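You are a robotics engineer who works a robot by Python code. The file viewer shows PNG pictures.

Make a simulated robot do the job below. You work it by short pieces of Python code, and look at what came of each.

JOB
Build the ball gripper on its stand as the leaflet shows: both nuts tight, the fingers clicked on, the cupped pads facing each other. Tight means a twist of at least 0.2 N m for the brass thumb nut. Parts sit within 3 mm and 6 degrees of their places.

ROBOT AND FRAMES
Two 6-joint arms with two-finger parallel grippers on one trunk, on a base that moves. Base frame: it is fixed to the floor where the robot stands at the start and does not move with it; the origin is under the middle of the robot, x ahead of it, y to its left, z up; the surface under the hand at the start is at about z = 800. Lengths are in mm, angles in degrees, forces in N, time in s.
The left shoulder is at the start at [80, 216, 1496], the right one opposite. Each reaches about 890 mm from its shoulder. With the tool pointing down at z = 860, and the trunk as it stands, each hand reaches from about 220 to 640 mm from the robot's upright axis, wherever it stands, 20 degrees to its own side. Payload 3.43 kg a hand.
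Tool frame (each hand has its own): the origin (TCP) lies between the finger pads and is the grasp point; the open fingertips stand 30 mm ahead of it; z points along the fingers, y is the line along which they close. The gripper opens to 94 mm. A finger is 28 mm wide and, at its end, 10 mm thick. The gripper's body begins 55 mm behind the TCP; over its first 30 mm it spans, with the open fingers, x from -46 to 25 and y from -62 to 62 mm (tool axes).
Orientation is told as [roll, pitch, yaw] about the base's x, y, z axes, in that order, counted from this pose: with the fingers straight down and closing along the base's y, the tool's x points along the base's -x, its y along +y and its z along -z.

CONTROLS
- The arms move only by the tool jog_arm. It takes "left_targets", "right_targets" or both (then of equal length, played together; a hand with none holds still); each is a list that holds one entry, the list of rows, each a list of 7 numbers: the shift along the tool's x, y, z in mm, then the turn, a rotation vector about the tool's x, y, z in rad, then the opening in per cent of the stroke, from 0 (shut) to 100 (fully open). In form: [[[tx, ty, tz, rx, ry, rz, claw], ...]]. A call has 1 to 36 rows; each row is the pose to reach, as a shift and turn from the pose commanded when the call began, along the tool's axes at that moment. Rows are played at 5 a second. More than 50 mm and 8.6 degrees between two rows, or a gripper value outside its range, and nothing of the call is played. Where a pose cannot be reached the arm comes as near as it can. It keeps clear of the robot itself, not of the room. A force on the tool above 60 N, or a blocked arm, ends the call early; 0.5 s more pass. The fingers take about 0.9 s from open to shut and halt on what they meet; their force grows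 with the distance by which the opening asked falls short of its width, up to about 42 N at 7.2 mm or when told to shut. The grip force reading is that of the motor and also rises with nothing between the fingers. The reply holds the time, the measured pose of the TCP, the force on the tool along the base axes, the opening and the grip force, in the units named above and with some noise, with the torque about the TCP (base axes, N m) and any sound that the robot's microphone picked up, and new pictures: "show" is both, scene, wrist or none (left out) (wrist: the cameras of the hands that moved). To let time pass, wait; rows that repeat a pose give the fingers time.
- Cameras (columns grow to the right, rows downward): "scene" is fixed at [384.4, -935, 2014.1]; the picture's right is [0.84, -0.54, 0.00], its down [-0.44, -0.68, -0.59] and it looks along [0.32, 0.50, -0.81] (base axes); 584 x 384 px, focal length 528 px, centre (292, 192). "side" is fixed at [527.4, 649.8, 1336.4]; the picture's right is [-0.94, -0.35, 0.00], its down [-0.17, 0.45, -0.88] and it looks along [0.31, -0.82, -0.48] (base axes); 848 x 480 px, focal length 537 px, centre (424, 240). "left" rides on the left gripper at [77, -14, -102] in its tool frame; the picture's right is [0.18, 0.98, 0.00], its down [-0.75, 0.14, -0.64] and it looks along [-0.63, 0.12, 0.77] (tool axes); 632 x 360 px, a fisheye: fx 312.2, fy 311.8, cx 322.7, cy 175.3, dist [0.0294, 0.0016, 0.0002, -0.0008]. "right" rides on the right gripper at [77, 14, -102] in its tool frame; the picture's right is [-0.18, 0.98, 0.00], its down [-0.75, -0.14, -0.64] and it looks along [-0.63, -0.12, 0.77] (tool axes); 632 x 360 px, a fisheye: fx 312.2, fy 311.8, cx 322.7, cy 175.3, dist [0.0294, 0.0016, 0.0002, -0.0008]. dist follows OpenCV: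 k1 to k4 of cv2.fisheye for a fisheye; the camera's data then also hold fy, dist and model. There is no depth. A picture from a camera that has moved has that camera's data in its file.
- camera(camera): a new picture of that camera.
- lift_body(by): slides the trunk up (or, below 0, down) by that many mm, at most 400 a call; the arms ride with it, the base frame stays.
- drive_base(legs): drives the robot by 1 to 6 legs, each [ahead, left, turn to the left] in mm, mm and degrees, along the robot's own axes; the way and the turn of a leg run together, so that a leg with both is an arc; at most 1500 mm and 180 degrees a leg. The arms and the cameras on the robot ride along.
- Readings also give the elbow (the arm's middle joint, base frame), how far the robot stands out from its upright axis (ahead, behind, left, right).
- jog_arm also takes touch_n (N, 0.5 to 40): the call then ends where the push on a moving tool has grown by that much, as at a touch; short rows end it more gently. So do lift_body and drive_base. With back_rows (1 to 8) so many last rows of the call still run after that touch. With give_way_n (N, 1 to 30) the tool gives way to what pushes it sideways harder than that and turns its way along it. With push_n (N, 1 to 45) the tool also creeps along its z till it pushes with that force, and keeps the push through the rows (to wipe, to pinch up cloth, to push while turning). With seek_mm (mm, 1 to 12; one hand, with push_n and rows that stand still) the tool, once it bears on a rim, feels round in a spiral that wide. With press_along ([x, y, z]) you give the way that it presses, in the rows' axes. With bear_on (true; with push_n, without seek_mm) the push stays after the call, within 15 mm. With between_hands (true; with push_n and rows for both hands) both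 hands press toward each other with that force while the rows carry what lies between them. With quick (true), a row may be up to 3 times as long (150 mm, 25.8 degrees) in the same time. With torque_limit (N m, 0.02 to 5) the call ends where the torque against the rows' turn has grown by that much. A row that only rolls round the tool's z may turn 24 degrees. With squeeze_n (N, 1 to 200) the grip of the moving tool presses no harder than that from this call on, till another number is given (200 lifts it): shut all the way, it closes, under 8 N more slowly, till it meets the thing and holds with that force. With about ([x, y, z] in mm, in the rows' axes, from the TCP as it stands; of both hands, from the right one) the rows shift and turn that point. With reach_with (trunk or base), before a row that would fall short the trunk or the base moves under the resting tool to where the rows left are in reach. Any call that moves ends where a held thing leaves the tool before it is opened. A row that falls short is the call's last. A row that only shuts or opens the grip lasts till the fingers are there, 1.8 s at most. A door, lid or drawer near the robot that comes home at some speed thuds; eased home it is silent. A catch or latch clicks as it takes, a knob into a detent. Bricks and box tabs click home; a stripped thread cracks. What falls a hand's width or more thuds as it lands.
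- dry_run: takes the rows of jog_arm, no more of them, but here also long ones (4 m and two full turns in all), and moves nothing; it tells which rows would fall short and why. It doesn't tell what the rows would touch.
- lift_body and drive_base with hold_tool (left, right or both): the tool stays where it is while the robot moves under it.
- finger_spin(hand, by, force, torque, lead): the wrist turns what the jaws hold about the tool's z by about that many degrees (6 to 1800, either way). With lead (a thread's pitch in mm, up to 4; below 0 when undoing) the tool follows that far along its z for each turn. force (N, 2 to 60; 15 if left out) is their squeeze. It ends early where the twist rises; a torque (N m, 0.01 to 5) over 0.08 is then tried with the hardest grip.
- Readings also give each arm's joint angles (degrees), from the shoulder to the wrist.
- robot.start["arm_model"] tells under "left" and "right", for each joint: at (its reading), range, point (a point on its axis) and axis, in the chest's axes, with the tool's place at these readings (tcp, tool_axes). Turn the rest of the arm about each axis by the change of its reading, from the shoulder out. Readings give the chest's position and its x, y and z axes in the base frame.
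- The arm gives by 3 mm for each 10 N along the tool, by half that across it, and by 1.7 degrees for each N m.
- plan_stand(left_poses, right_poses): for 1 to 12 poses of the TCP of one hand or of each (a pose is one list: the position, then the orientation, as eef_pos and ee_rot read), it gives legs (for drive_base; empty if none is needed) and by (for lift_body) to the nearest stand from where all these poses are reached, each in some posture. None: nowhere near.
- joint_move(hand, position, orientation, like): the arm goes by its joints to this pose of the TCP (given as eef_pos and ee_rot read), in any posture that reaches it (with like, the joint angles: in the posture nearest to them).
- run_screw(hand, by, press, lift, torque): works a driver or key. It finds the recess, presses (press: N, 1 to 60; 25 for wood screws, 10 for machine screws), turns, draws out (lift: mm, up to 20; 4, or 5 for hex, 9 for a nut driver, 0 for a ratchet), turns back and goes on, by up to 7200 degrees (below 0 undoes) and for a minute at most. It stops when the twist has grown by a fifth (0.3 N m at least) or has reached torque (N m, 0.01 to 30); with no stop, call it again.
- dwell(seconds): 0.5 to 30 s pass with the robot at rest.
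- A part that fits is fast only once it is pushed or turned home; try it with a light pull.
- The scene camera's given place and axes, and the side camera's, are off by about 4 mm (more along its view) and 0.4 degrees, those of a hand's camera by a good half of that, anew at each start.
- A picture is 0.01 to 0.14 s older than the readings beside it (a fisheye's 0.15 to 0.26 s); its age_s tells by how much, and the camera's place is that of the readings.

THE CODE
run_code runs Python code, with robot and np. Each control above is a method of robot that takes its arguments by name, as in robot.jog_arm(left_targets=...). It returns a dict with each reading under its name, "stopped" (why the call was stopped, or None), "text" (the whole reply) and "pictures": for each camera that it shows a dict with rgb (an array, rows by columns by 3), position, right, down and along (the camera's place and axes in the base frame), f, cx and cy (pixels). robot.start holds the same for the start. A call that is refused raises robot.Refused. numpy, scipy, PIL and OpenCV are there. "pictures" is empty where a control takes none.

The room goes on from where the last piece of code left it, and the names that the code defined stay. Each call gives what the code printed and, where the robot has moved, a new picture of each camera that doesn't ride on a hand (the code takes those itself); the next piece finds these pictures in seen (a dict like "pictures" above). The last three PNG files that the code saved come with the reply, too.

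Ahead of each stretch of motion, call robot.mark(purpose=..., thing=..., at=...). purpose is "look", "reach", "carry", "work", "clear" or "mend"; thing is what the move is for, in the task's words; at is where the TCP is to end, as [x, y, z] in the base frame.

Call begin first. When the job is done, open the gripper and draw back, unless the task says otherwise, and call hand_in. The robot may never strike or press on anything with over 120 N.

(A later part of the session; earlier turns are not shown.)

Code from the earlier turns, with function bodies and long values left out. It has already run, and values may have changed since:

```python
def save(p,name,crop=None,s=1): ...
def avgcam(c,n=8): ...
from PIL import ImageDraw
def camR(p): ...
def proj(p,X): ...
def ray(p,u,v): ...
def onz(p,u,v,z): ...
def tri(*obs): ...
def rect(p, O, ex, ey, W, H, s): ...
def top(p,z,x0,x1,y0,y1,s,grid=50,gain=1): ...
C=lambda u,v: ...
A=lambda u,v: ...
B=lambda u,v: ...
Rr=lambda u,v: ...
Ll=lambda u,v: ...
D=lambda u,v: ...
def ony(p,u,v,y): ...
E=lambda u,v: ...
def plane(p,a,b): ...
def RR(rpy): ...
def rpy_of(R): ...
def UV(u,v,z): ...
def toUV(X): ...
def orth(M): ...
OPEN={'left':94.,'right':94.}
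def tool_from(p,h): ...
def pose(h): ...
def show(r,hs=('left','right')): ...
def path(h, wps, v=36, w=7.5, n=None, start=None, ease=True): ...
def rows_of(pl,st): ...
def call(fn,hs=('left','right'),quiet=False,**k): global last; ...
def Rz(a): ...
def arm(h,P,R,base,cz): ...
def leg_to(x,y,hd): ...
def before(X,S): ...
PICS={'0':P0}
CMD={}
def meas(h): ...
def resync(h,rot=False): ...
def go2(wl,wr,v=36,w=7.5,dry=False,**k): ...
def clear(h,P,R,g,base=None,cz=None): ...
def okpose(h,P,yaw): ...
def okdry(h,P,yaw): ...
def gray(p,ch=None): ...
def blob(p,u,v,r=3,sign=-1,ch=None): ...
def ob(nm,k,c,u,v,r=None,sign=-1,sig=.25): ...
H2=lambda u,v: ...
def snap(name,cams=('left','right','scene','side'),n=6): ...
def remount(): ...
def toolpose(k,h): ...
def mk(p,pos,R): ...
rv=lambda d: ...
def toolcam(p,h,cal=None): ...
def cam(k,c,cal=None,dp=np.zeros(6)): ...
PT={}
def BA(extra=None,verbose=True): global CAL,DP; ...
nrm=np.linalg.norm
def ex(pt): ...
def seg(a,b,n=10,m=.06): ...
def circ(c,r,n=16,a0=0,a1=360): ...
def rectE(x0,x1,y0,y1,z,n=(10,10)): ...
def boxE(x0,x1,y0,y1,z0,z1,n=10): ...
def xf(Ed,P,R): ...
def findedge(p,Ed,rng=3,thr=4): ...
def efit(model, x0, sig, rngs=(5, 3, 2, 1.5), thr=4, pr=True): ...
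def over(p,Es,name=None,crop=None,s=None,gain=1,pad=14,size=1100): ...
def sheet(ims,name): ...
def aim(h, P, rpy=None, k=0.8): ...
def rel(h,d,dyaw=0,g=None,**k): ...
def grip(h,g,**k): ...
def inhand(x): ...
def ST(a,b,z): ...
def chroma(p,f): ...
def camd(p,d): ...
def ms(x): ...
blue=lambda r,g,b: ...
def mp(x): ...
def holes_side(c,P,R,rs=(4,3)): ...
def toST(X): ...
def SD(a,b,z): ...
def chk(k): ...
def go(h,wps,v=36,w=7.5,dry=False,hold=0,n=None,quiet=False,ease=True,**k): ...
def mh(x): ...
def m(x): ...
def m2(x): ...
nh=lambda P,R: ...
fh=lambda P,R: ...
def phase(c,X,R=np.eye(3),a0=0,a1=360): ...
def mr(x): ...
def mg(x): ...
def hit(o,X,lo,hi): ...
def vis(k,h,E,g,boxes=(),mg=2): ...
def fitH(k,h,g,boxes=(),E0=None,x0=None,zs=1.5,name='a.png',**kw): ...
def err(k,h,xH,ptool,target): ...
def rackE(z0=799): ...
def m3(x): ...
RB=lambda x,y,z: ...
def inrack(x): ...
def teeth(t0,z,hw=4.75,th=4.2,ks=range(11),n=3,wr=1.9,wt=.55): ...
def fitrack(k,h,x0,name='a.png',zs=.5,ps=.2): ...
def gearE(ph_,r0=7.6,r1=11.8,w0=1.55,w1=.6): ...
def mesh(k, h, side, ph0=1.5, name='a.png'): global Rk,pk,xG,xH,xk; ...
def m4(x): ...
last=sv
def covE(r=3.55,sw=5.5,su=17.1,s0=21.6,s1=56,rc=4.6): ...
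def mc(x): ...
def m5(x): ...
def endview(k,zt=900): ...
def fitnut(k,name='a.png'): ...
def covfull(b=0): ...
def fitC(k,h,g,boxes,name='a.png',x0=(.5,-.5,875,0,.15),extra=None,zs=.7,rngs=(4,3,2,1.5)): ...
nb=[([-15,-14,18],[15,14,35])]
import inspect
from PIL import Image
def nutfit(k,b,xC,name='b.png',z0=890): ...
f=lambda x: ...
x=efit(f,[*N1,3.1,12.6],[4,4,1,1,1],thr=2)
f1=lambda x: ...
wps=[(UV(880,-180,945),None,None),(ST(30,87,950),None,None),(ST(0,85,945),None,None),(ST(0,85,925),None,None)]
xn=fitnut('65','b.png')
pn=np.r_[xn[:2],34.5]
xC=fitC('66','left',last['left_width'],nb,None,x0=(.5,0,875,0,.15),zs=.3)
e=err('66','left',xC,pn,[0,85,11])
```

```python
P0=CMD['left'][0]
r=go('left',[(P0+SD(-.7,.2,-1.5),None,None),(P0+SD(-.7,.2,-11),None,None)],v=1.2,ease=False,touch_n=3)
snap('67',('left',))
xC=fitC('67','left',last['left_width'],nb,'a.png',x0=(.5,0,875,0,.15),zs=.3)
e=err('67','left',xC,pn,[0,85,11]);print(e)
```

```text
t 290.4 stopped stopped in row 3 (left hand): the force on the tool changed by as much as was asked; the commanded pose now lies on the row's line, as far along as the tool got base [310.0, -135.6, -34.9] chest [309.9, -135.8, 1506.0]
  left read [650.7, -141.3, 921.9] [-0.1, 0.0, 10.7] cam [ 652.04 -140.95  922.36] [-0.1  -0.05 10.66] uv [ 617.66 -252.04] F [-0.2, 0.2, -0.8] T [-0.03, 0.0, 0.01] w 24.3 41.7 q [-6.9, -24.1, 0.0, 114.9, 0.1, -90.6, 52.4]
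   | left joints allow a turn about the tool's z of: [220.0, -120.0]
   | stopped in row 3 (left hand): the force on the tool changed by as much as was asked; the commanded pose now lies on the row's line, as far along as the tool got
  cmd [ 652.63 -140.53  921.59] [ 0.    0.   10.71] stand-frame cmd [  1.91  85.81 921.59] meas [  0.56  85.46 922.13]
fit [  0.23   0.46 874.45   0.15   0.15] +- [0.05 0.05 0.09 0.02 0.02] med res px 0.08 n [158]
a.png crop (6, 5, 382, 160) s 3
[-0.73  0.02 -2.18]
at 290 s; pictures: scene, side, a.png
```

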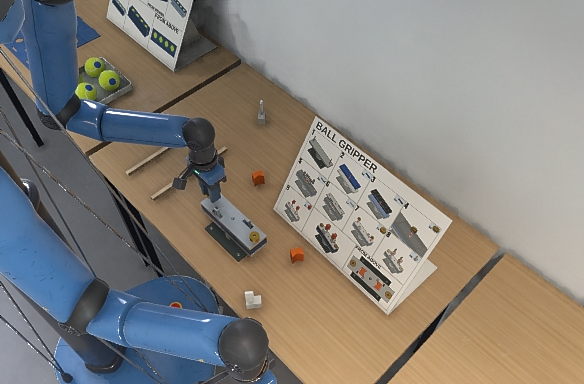

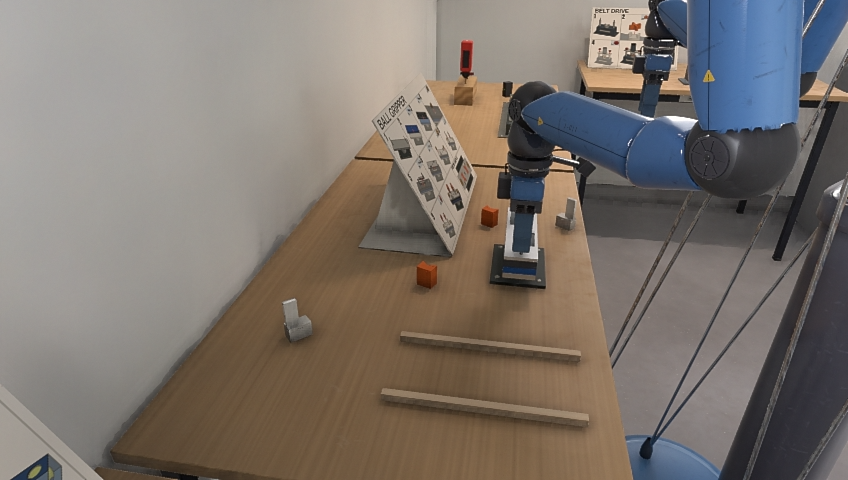

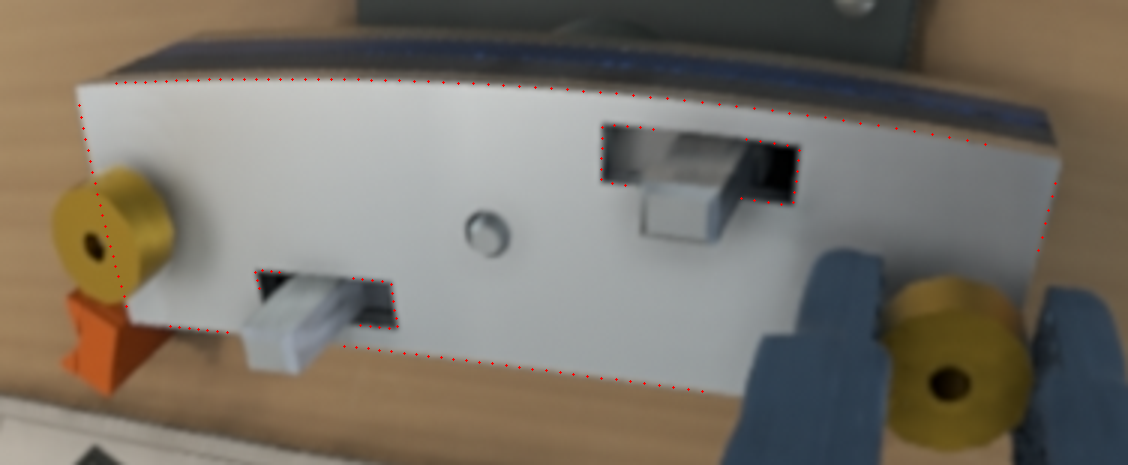

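```python
P0=CMD['left'][0]
r=go('left',[(P0+SD(-.6,0,-.6),None,None),(P0+SD(-.6,0,-10),None,None)],v=1.2,ease=False,touch_n=5)
snap('68',('left',))
xC=fitC('68','left',last['left_width'],nb,None,x0=(.5,0,875,0,.15),zs=.3)
e=err('68','left',xC,pn,[0,85,11]);print(e)
```

```text
t 292.9 stopped stopped in row 9 (left hand): the force on the tool changed by as much as was asked; the commanded pose now lies on the row's line, as far along as the tool got base [310.0, -135.6, -34.9] chest [309.6, -135.8, 1505.9]
  left read [649.9, -141.0, 914.3] [0.0, -0.1, 10.7] cam [ 651.73 -139.98  916.2 ] [-0.07 -0.08 10.75] uv [ 617.52 -251.03] F [-0.2, 0.8, 0.1] T [0.03, 0.04, 0.02] w 24.3 41.6 q [-7.1, -24.0, 0.0, 113.4, 0.0, -89.3, 52.6]
   | left joints allow a turn about the tool's z of: [220.0, -120.0]
   | stopped in row 9 (left hand): the force on the tool changed by as much as was asked; the commanded pose now lies on the row's line, as far along as the tool got
  cmd [ 652.04 -140.64  915.24] [ 0.    0.   10.71] stand-frame cmd [  1.31  85.81 915.24] meas [  0.14  86.19 915.25]
fit [  0.79   1.06 875.18   0.18   0.17] +- [0.04 0.04 0.08 0.02 0.02] med res px 0.09 n [158]
[ 0.18 -0.15  5.43]
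at 293 s; pictures: scene, side
```

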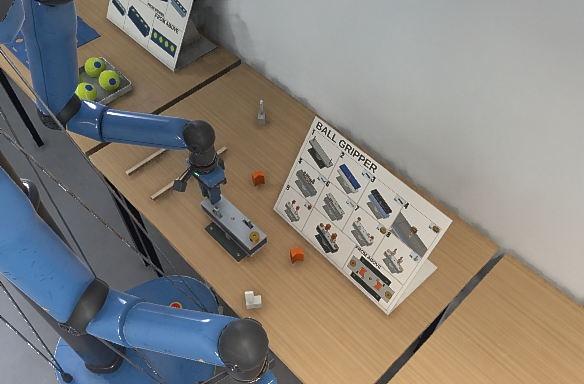

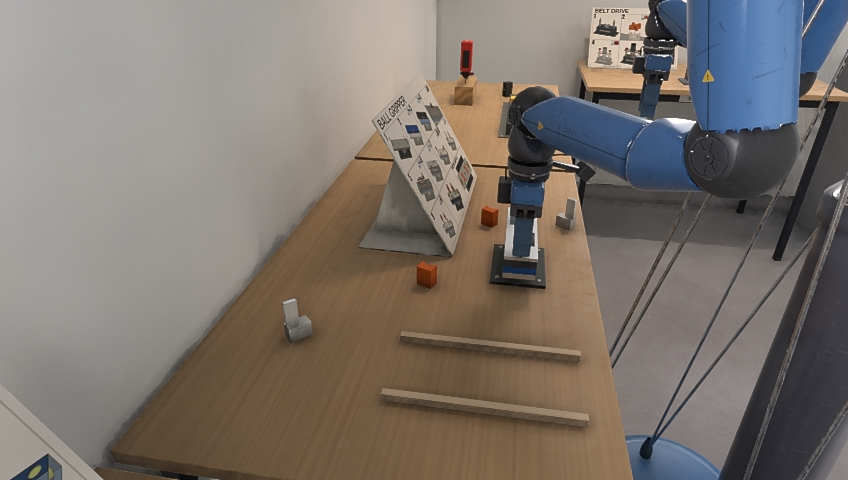

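```python
robot.mark(purpose='work',thing='second brass thumb nut',at=[float(x) for x in ST(0,85,910)])
r=call('finger_spin',('left',),hand='left',by=1800,lead=1.0,torque=0.35)
print([l for l in r['text'].split('\n') if not l.startswith(('left','right','chest','trunk','robot','stands'))])
snap('69')
Image.fromarray(np.uint8(PICS['69']['left']['rgb'])).resize((1264,720),Image.LANCZOS).save('a.png')
```

```text
t 350.1 stopped None base [310.0, -135.6, -34.9] chest [309.8, -135.9, 1506.0]
  left read [649.5, -141.4, 911.7] [0.1, -0.7, 169.7] cam [ 649.48 -140.84  910.45] [  0.09  -0.66 169.85] uv [ 615.15 -251.48] F [0.3, 0.4, 0.8] T [-0.01, -0.03, 0.0] w 38.6 0.0 q [-6.7, -23.6, 0.0, 112.5, 0.4, -89.4, -148.5]
   | left_mean force: [-0.44, 0.16, -1.09]
   | right_mean force: [0.14, -0.3, -0.16]
   | fingers rolled: 1460.0
   | strokes: 9
['clock: 350.1', 'fingers rolled: 1460.0', 'strokes: 9']
at 350 s; pictures: scene, side, a.png
```

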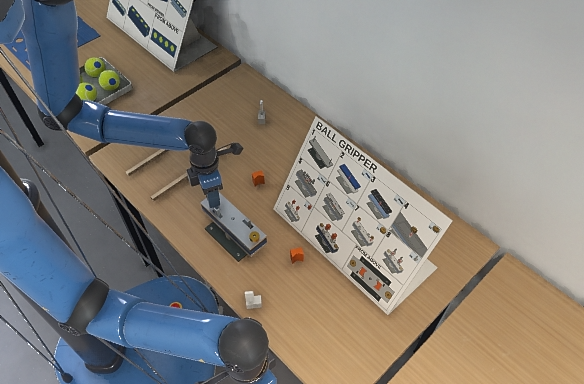

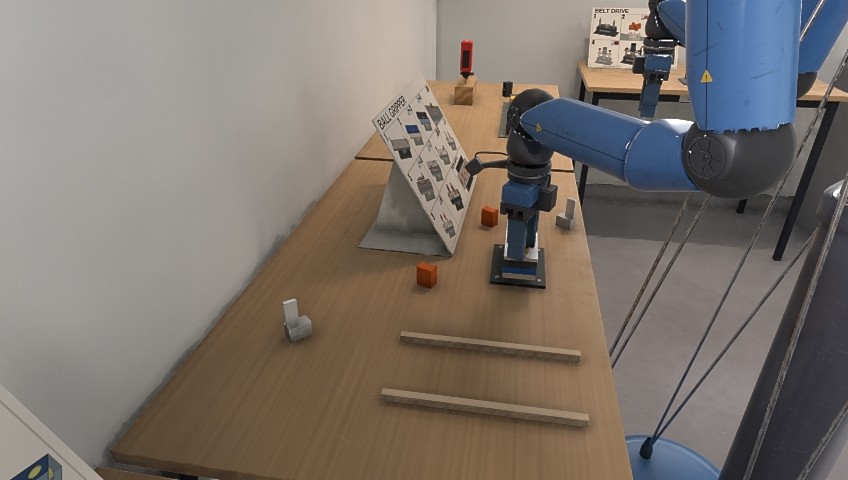

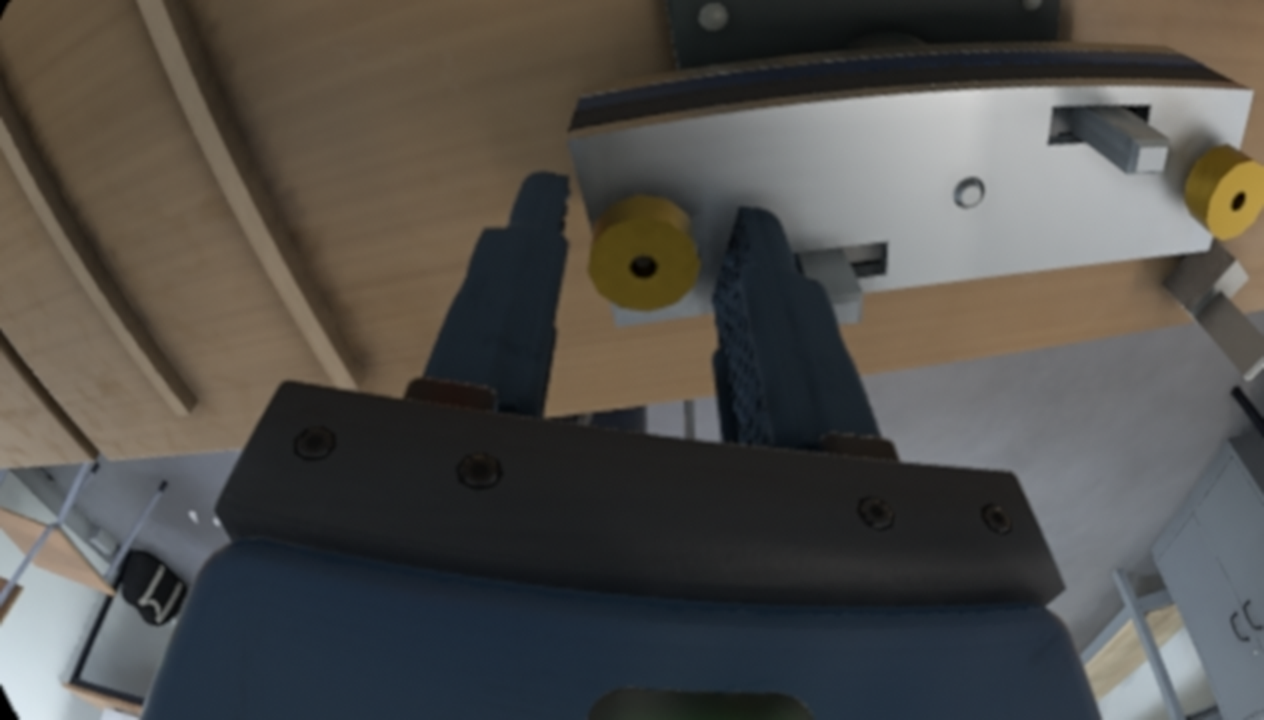

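```python
r=call('jog_arm',('left',),left_targets=[[[0,0,-2.5,0,0,0,38.6/94*100]]])
r=call('finger_spin',('left',),hand='left',by=1080,lead=1.0,torque=0.35)
print([l for l in r['text'].split('\n') if not l.startswith(('left','right','chest','trunk','robot','stands'))])
snap('70')
Image.fromarray(np.uint8(PICS['70']['left']['rgb'])).resize((1264,720),Image.LANCZOS).save('a.png')
```

```text
t 350.5 stopped None base [310.0, -135.6, -34.9] chest [309.7, -135.8, 1506.0]
  left read [652.0, -141.3, 913.5] [0.1, -0.7, 169.7] cam [ 650.44 -140.57  913.42] [  0.13  -0.56 169.88] uv [ 616.14 -251.38] F [0.3, 1.5, 0.2] T [0.0, 0.02, 0.01] w 38.6 0.0 q [-6.7, -23.6, 0.0, 112.9, 0.4, -89.7, -148.5]
   | left joints allow a turn about the tool's z of: [20.0, -320.0]
t 392.4 stopped the twist at the wrist rose to the torque asked for base [310.0, -135.6, -34.9] chest [309.8, -135.8, 1506.0]
  left read [650.2, -143.2, 909.6] [0.5, -0.5, 96.3] cam [ 651.81 -140.39  911.02] [ 0.5  -0.57 96.2 ] uv [ 617.53 -251.44] F [-0.6, 0.7, -0.9] T [0.0, 0.01, 0.0] w 39.2 0.1 q [-7.3, -23.4, 0.0, 112.2, 0.0, -89.5, 138.4]
   | left_mean force: [-0.49, 0.26, 0.46]
   | right_mean force: [0.15, 0.03, 0.37]
   | fingers rolled: 433.0
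   | strokes: 7
   | stopped: the twist at the wrist rose to the torque asked for
['clock: 392.4', 'fingers rolled: 433.0', 'strokes: 7', 'stopped: the twist at the wrist rose to the torque asked for']
at 392 s; pictures: scene, side, a.png
```

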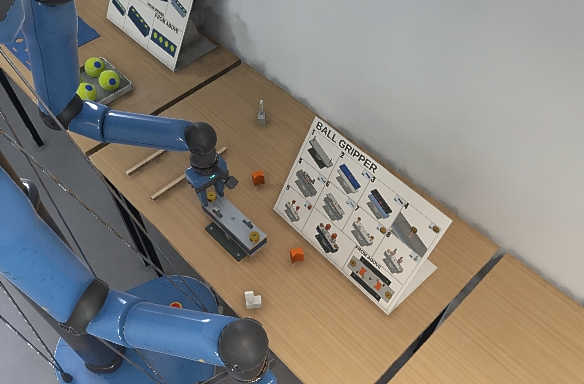

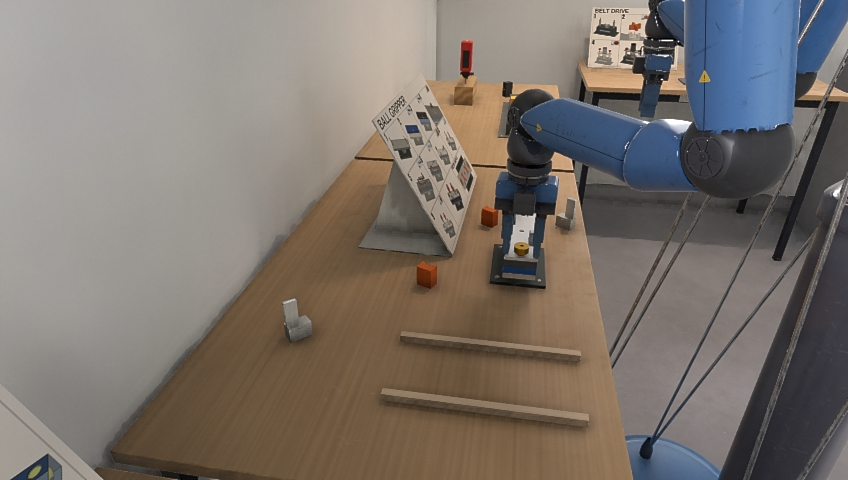

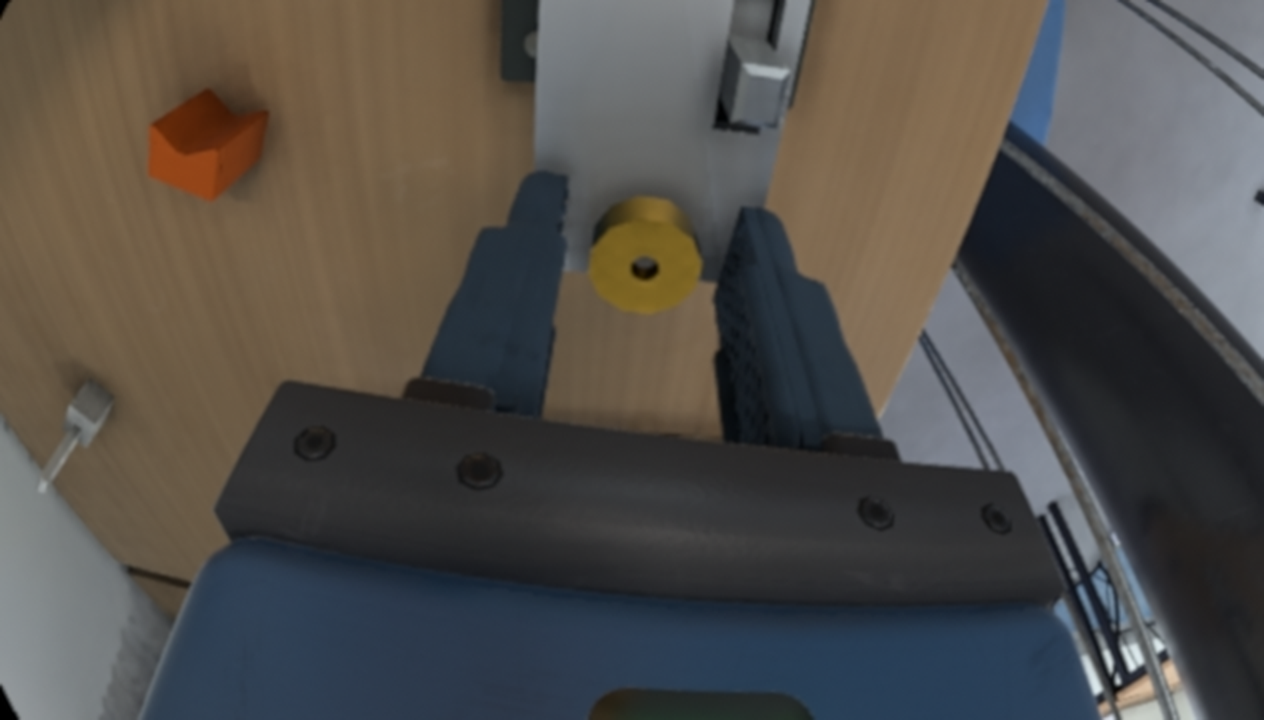

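```python
def views(X,maxn=12,size=60,mind=0,keys=None,cams=('left','right')):
    out=[]
    for k in (keys or PICS):
        for h in cams:
            if h not in PICS[k]: continue
            try: c=cam(k,h)
            except Exception as e: continue
            d=X-c['position']
            if d@c['along']<.3*nrm(d): continue
            uv=proj(c,X);H,W=c['rgb'].shape[:2]
            if not(8<uv[0]<W-8 and 8<uv[1]<H-8): continue
            if h in('left','right') and not vis(k,h,np.r_[X,1,0,0][None],30)[0]: continue
            out.append((nrm(d),k,h,uv))
    out.sort(key=lambda t:t[0]);return out[:maxn]
def crops(X,vs,name,rad=55,px=330,cols=4,gain=1.2,Es=None):
    ims=[]
    for d,k,h,uv in vs:
        c=cam(k,h);r_=max(8,int(rad/d*c['f']));x0,y0=int(uv[0])-r_,int(uv[1])-r_
        im=Image.fromarray(np.uint8(np.clip(c['rgb']*gain,0,255))).crop((x0,y0,x0+2*r_,y0+2*r_)).resize((px,px),Image.BICUBIC);dr=ImageDraw.Draw(im);dr.text((2,2),f'{k} {h} d{d:.0f} o({x0},{y0}) s{px/2/r_:.2f}',fill=(255,255,0))
        if Es is not None:
            E=Es(c) if callable(Es) else Es
            for q in (proj(c,E[:,:3])+.5-[x0,y0])*px/2/r_: dr.point(tuple(q),fill=(255,0,0) if name!='p.png' else (0,255,255));dr.point((q[0]+1,q[1]),fill=(255,0,0) if name!='p.png' else (0,255,255))
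        ims.append(im)
    R_=(len(ims)+cols-1)//cols;S=Image.new('RGB',(px*cols,px*R_))
    for i,im in enumerate(ims): S.paste(im,(px*(i%cols),px*(i//cols)))
    S.save(name)
FA=np.array([950,92,830.]);FB=np.array([605,-425,830.])
vA=views(FA);vB=views(FB)
print([(round(d),k,h) for d,k,h,_ in vA]);print([(round(d),k,h) for d,k,h,_ in vB])
crops(FA,vA,'a.png');crops(FB,vB,'b.png')
Lc=(PT['BL']*.35+PT['BR']*.35+PT['TL']*.15+PT['TR']*.15)
print([(round(d),k,h) for d,k,h,_ in views(Lc,20)])
```

```text
[(131, '64', 'left'), (151, '62', 'left'), (151, '63', 'left'), (189, '44', 'left'), (191, '46', 'left'), (225, '55', 'left'), (239, '54', 'left'), (450, '70', 'left'), (460, '31', 'left'), (575, '1', 'left')]
[(250, '59', 'left'), (358, '69', 'left'), (382, '62', 'right'), (382, '63', 'right'), (389, '39', 'left'), (429, '69', 'right'), (429, '70', 'right'), (429, '44', 'right'), (429, '43', 'right'), (429, '60', 'right'), (429, '52', 'right'), (429, '53', 'right')]
[(320, '26', 'left'), (331, '2', 'left'), (343, '36', 'left'), (368, '7', 'left'), (371, '6', 'left'), (405, '26', 'right'), (405, '24', 'right'), (406, '66', 'left'), (406, '67', 'left'), (406, '9', 'right'), (406, '23', 'right'), (407, '20', 'right'), (407, '15', 'right'), (407, '10', 'right'), (407, '11', 'right'), (408, '65', 'left'), (412, '4', 'left'), (413, '5', 'left'), (735, '0', 'left')]
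at 392 s; pictures: a.png, b.png
```

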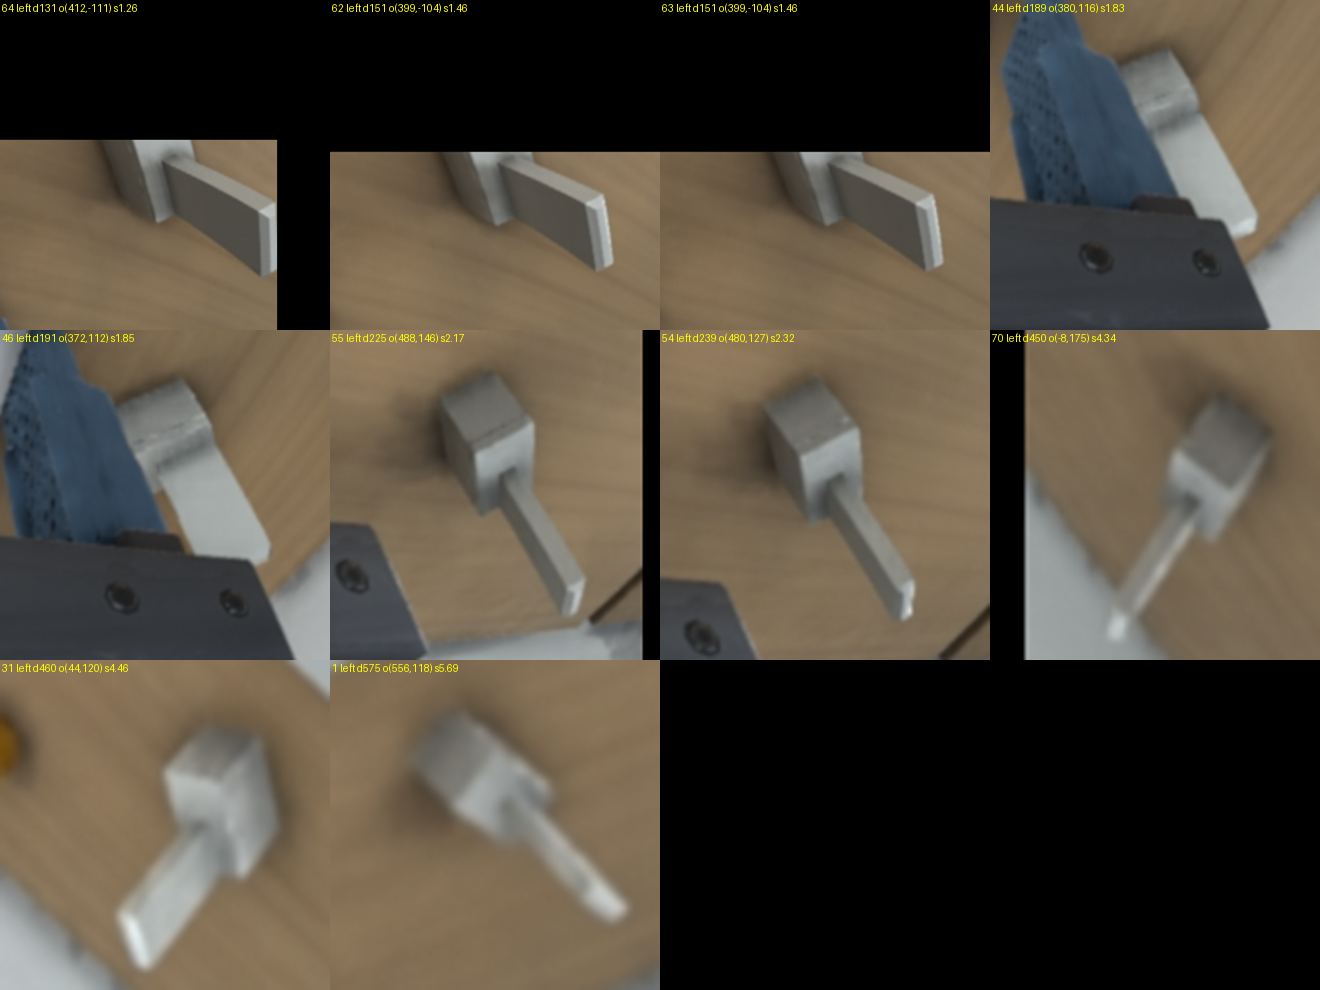

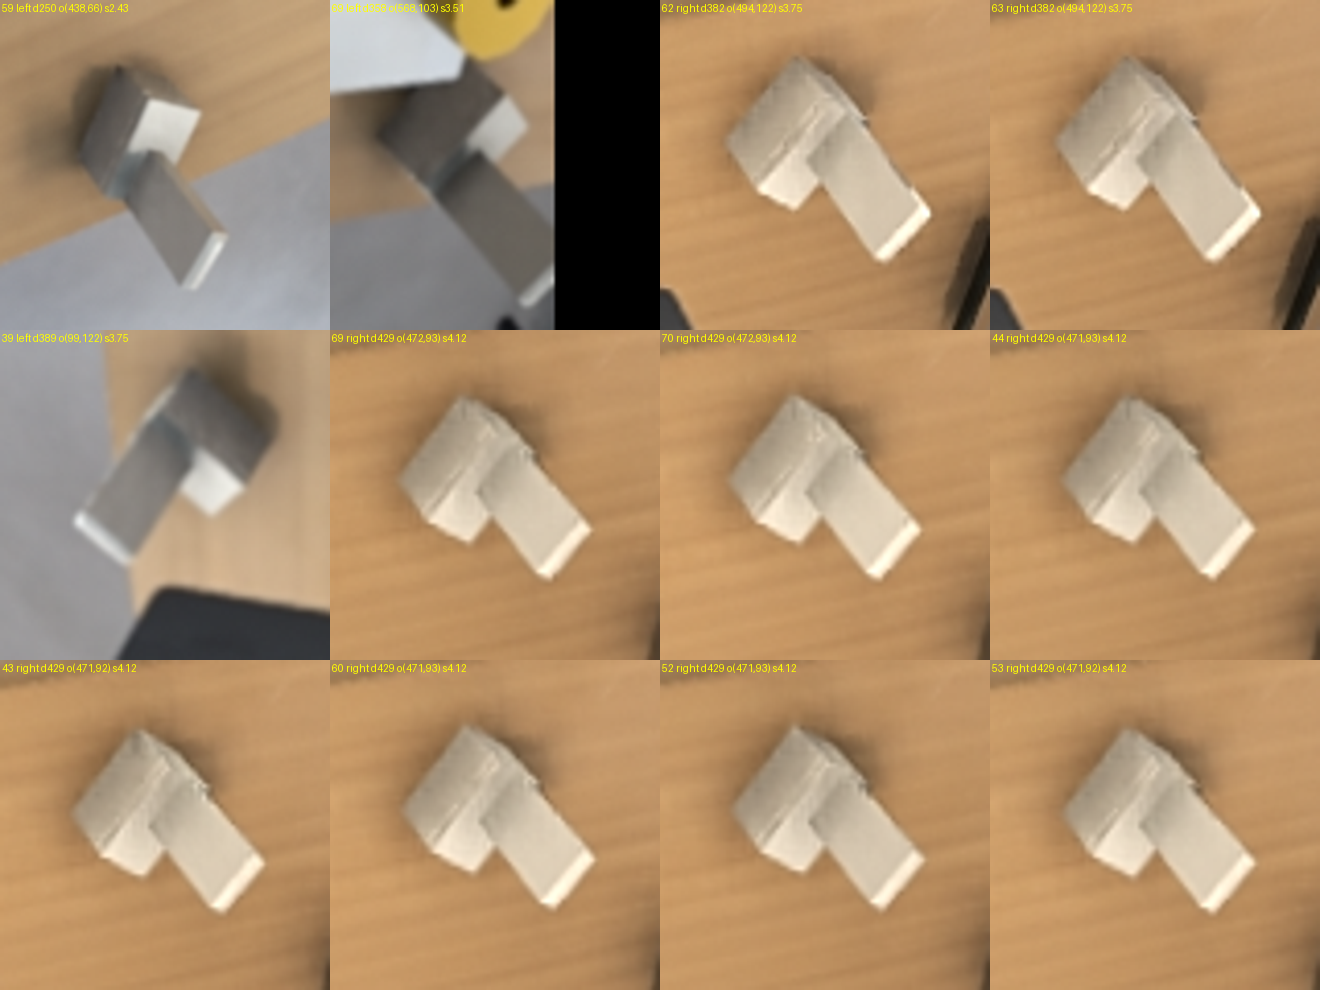

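```python
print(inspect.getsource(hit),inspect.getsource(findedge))
tA,res=tri((cam('63','left'),399+(598-330)/1.46,-104+233/1.46),(cam('55','left'),488+573/2.17,146+(598-330)/2.17),(cam('31','left'),44+133/4.46,120+(938-660)/4.46),(cam('70','left'),-8+(1118-990)/4.34,175+(625-330)/4.34));print(tA,res)
tB,res=tri((cam('59','left'),438+205/2.43,66+261/2.43),(cam('62','right'),494+(905-660)/3.75,122+233/3.75),(cam('39','left'),99+105/3.75,122+(538-330)/3.75));print(tB,res)
c=cam('63','left');e0=onz(c,399+(594-330)/1.46,-104+200/1.46,tA[2]);e1=onz(c,399+(605-330)/1.46,-104+267/1.46,tA[2]);print(e0,e1,np.degrees(np.arctan2(*(e1-e0)[1::-1])))
c=cam('59','left');e0=onz(c,438+222/2.43,66+233/2.43,tB[2]);e1=onz(c,438+188/2.43,66+288/2.43,tB[2]);print(e0,e1,np.degrees(np.arctan2(*(e1-e0)[1::-1])))
```

```text
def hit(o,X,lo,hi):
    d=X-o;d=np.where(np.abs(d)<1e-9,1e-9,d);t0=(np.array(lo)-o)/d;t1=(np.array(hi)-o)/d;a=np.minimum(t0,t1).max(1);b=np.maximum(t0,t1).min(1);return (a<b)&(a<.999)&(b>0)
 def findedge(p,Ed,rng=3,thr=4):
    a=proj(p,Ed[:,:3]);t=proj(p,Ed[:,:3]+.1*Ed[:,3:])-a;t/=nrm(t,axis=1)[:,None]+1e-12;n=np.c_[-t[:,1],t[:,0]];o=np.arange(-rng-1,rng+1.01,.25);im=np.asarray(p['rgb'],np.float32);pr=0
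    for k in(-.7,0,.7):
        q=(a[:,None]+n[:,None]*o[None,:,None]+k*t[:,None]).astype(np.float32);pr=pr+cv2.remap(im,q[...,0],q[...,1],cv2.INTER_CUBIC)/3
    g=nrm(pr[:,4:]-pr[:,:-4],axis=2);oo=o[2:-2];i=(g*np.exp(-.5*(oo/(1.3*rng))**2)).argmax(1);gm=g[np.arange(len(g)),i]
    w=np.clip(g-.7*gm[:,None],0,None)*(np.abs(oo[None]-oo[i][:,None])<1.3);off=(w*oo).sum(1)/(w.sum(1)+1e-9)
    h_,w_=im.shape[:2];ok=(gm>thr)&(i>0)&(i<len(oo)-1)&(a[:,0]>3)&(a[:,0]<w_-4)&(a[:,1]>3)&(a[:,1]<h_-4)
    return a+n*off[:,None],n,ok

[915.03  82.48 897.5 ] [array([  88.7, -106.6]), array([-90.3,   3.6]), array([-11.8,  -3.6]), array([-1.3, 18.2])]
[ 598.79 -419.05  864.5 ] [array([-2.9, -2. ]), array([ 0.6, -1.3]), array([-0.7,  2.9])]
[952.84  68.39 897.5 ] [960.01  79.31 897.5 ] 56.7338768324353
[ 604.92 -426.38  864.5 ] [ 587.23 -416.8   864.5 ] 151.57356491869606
at 392 s; pictures: none, as the robot has not moved
```

```python
tA,res=tri((cam('63','left'),399+(598-330)/1.46,-104+233/1.46),(cam('55','left'),488+(573-330)/2.17,146+(598-330)/2.17),(cam('31','left'),44+133/4.46,120+(938-660)/4.46),(cam('70','left'),-8+(1118-990)/4.34,175+(625-330)/4.34));print(tA,res)
c=cam('63','left');e0=onz(c,399+(594-330)/1.46,-104+200/1.46,tA[2]);e1=onz(c,399+(605-330)/1.46,-104+267/1.46,tA[2]);print(e0,e1,np.degrees(np.arctan2(*(e1-e0)[1::-1])))
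def fingE(d,n=8):
    L0,L1,W,Hb,bw,bt,Ht,y0=d
    bl=np.vstack([rectE(-bw/2,bw/2,y0-bt/2,y0+bt/2,Hb,(n,3)),rectE(-bw/2,bw/2,y0-bt/2,y0+bt/2,Ht,(n,3))]+[seg([x,y,Hb],[x,y,Ht],n+4) for x in(-bw/2,bw/2) for y in(y0-bt/2,y0+bt/2)])
    return np.vstack([boxE(-L0,L1,-W/2,W/2,0,Hb,n),bl])
def fingB(d,m=.15):
    L0,L1,W,Hb,bw,bt,Ht,y0=d
    return [([-L0+m,-W/2+m,m],[L1-m,W/2-m,Hb-m]),([-bw/2+m,y0-bt/2+m,Hb-1],[bw/2-m,y0+bt/2-m,Ht-m])]
def selfvis(c,P,R,E,B):
    o=(c['position']-P)@R;ok=np.ones(len(E),bool)
    for lo,hi in B: ok&=~hit(o,E[:,:3],lo,hi)
    return ok
FD=np.array([26.3,11,21,25,20,5,66,0.])
def Ef(x,d=None):
    d=FD if d is None else d
    return lambda c:xf(fingE(d)[selfvis(c,x[:3],Rz(x[3]),fingE(d),fingB(d))],x[:3],Rz(x[3]))
xA=np.r_[tA[:2],798.5,56.7];xB=np.r_[tB[:2],798.5,151.6]
pick=lambda vs,ks:[v for v in vs if (v[1],v[2]) in ks]
vA2=pick(vA,[(k,'left') for k in('63','46','55','54','70','31')]);vB2=pick(vB,[('59','left'),('62','right'),('39','left')])
crops(FA,vA2,'a.png',px=440,cols=3,Es=Ef(xA));crops(FB,vB2,'b.png',px=440,cols=3,Es=Ef(xB))
```

```text
[950.17 106.53 865.47] [array([ 1.7, -1.4]), array([ 0.1, -0.7]), array([0.7, 0.5]), array([-1.2, -0.8])]
[945.46  98.84 865.47] [956.48 115.64 865.47] 56.733876832435406
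at 392 s; pictures: a.png, b.png
```

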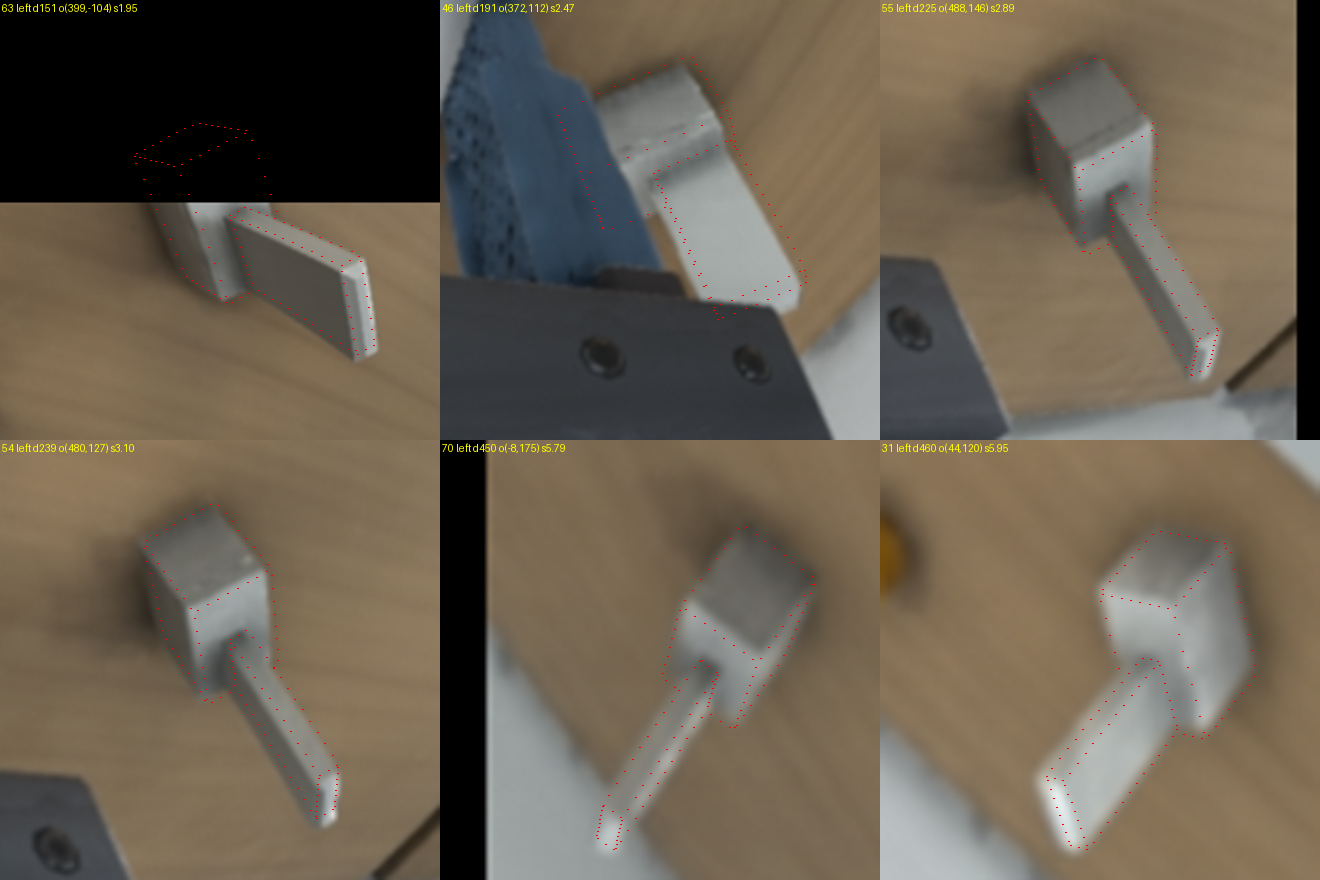

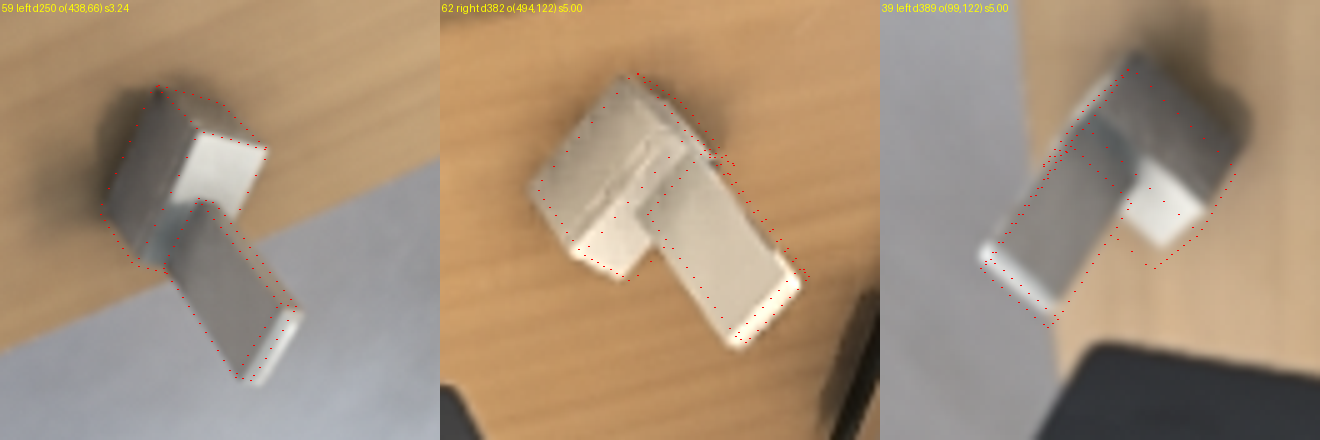

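```python
resync('left',True);OPEN['left']=39.2
print(CMD['left'][0],rpy_of(CMD['left'][1]))
P0=CMD['left'][0];GA=xA[:3]+Rz(xA[3])@[-16.5,0,0]
wps=[(P0+[0,0,45],None,40),([*(GA[:2]+[-25,-18]),940],[0,0,xA[3]],48),([*GA[:2],915],None,None),([*GA[:2],866],None,None)]
pl,_=path('left',wps,start=CMD['left'])
for p in pl[::3]+[pl[-1]]: print(toUV(p[0]),clear('left',p[0],p[1],p[2]))
t=robot.dry_run(left_targets=[rows_of(pl,CMD['left'])])['text'];print(t)
assert 'every row' in t
robot.mark(purpose='reach',thing='first finger',at=[float(GA[0]),float(GA[1]),835.])
r=go('left',wps,hold=2)
snap('71')
def fitF(k,x0,sig=(3,3,.5,4),g=48,free=False,name='a.png',tool=False,rngs=(5,3,2,1.5)):
    c=cam(k,'left');P,R=np.array(x0[:3]),Rz(x0[3]);E=fingE(FD);ok=selfvis(c,P,R,E,fingB(FD))&vis(k,'left',xf(E,P,R),g)
    f=lambda x:[(c,xf(fingE(x[4:] if free else FD)[ok],x[:3],Rz(x[3])))]
    x=efit(f,list(x0[:4])+(list(FD) if free else []),list(sig)+([.7]*8 if free else []),thr=2,rngs=rngs)
    over(c,[f(x)[0][1]],name,gain=1.4,size=900);return x
xA1=fitF('71',xA)
```

```text
[ 651.   -141.79  910.31] [ 0.5  -0.53 96.25]
[ 616.49 -252.69  925.73] {'fore': 246, 'elbow': 512, 'hand': 152, 'cam': 201, 'r': 429, 'j6': 92, 'az': -7}
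[ 680.32 -216.95  952.04] {'fore': 223, 'elbow': 492, 'hand': 142, 'cam': 175, 'r': 418, 'j6': 98, 'az': 11}
[ 769.93 -166.79  947.45] {'fore': 194, 'elbow': 431, 'hand': 144, 'cam': 139, 'r': 458, 'j6': 99, 'az': 30}
[ 859.54 -116.62  942.85] {'fore': 207, 'elbow': 370, 'hand': 181, 'cam': 146, 'r': 515, 'j6': 97, 'az': 41}
[936.58 -75.15 912.34] {'fore': 235, 'elbow': 330, 'hand': 233, 'cam': 183, 'r': 592, 'j6': 88, 'az': 47}
[942.91 -72.09 866.  ] {'fore': 233, 'elbow': 321, 'hand': 247, 'cam': 190, 'r': 628, 'j6': 78, 'az': 47}
every row is in reach
t 395.9 stopped None base [310.0, -135.6, -34.9] chest [309.8, -135.8, 1506.0]
  left read [941.7, 93.5, 866.1] [0.4, 0.0, 57.0] cam [942.26  94.22 866.7 ] [ 0.2   0.12 56.95] uv [944.31 -70.83] F [0.0, 0.0, -0.5] T [0.02, -0.01, 0.01] w 46.4 0.0 q [47.4, 18.7, 0.0, 59.1, 0.0, -77.9, 44.5]
   | left_mean force: [0.31, -0.12, 0.05]
   | right_mean force: [-0.09, 0.38, -0.37]
   | left joints allow a turn about the tool's z of: [210.0, -120.0]
  cmd [941.11  92.74 866.  ] [ 0.   0.  56.7] stand-frame cmd [328.71 261.41 866.  ] meas [329.78 262.35 866.4 ]
fit [951.02 106.67 798.06  55.35] +- [0.07 0.16 0.37 0.12] med res px 0.51 n [128]
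a.png crop (279, 54, 360, 207) s 5
at 396 s; pictures: scene, side, a.png
```

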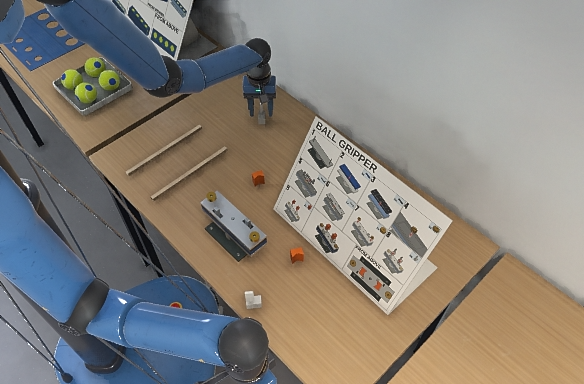

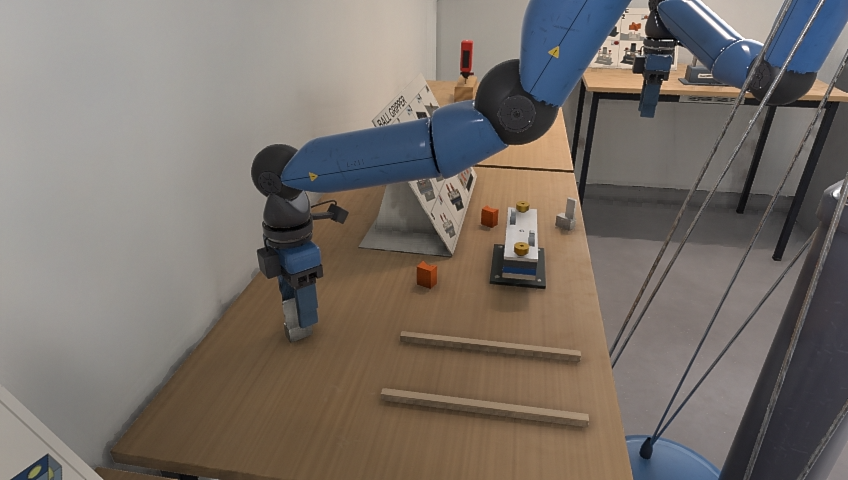

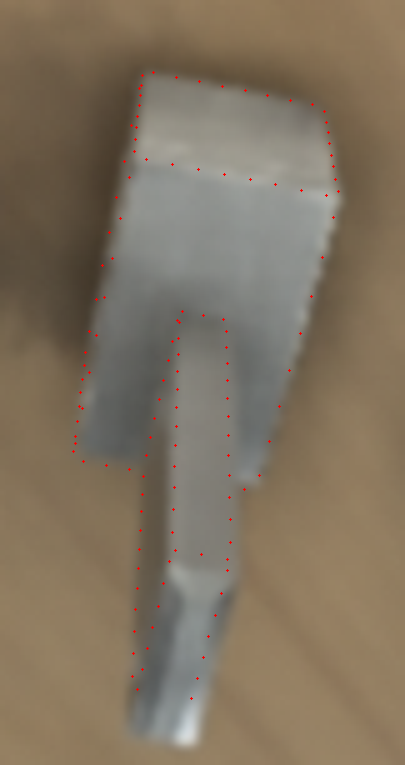

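```python
def fingE(d,n=8):
    L0,L1,W,Hb,bw,bt,Ht,y0=d;ch=1.5
    bl=np.vstack([rectE(-bw/2,bw/2,y0-bt/2,y0+bt/2,Hb,(n,3)),rectE(-bw/2,bw/2,y0-bt/2,y0+bt/2,Ht,(n,3)),rectE(-bw/2+ch,bw/2-ch,y0-bt/2+ch,y0+bt/2-ch,Ht+ch,(n,2))]+[seg([x,y,Hb],[x,y,Ht],n+4) for x in(-bw/2,bw/2) for y in(y0-bt/2,y0+bt/2)])
    return np.vstack([boxE(-L0,L1,-W/2,W/2,0,Hb,n),bl])
def fingB(d,m=.15):
    L0,L1,W,Hb,bw,bt,Ht,y0=d;ch=1.5
    return [([-L0+m,-W/2+m,m],[L1-m,W/2-m,Hb-m]),([-bw/2+m,y0-bt/2+m,Hb-1],[bw/2-m,y0+bt/2-m,Ht-m]),([-bw/2+m+ch,y0-bt/2+m+ch,Ht-1],[bw/2-m-ch,y0+bt/2-m-ch,Ht+ch-m])]
FD=np.array([26.3,10.2,21,25,20,6,67.5,0.])
V=[('71','left',np.r_[951.2,106.9,798.2,55.4],46,0),('63','left',np.r_[950.5,106.5,798.5,55.4],43,0),('55','left',np.r_[950,106.3,798.5,55.4],44,0),('54','left',np.r_[950,106.3,798.5,55.4],44,0),('46','left',np.r_[950.3,105,798.5,55.4],60,0),('59','left',xB,39,1),('62','right',xB+[0,-1,0,0],40,1)]
Cs=[cam(k,h) for k,h,*_ in V]
for it in range(2):
    oks=[selfvis(c,v[2][:3],Rz(v[2][3]),fingE(FD),fingB(FD))&vis(v[0],v[1],xf(fingE(FD),v[2][:3],Rz(v[2][3])),v[3]) for c,v in zip(Cs,V)]
    f=lambda x:[(c,xf(fingE(x[:8])[ok],v[2][:3]+x[10+3*i:13+3*i],Rz(x[8+v[4]]))) for i,(c,v,ok) in enumerate(zip(Cs,V,oks))]
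    x=efit(f,np.r_[FD,55.4,151.6,np.zeros(3*len(V))] if it==0 else x,np.r_[[1.5]*8,3,3,[1.5,1.5,.7]*len(V)],thr=2,rngs=(4,3,2,1.5),pr=False)
    FD=x[:8].copy();print(x[:10]);print(x[10:].reshape(-1,3))
ims=[over(c,[E],None,gain=1.3,size=420) for c,E in f(x)]
sheet(ims[:4],'a.png');sheet(ims[4:],'b.png')
xA1=np.r_[V[0][2][:3]+x[10:13],x[8]];xB=np.r_[xB[:3]+x[25:28],x[9]];print(xA1,xB)
```

```text
[ 26.36  10.27  20.9   24.57  19.89   6.1   68.28   0.03  55.99 152.52]
[[-0.4  -0.14  0.31]
 [ 0.65 -1.42  0.62]
 [ 0.24 -0.7  -1.  ]
 [ 0.66 -2.5   0.67]
 [-4.28  0.76  6.47]
 [-0.78 -1.12 -0.55]
 [ 0.08 -1.95 -0.7 ]]
[ 26.36  10.27  20.9   24.55  19.9    6.09  68.28   0.01  56.   152.53]
[[-0.41 -0.15  0.35]
 [ 0.64 -1.48  0.67]
 [ 0.22 -0.75 -0.97]
 [ 0.59 -2.74  0.84]
 [-6.59  1.6   9.26]
 [-0.8  -1.14 -0.56]
 [ 0.17 -1.85 -0.82]]
[950.79 106.75 798.55  56.  ] [ 597.99 -420.19  797.94  152.53]
at 396 s; pictures: a.png, b.png
```

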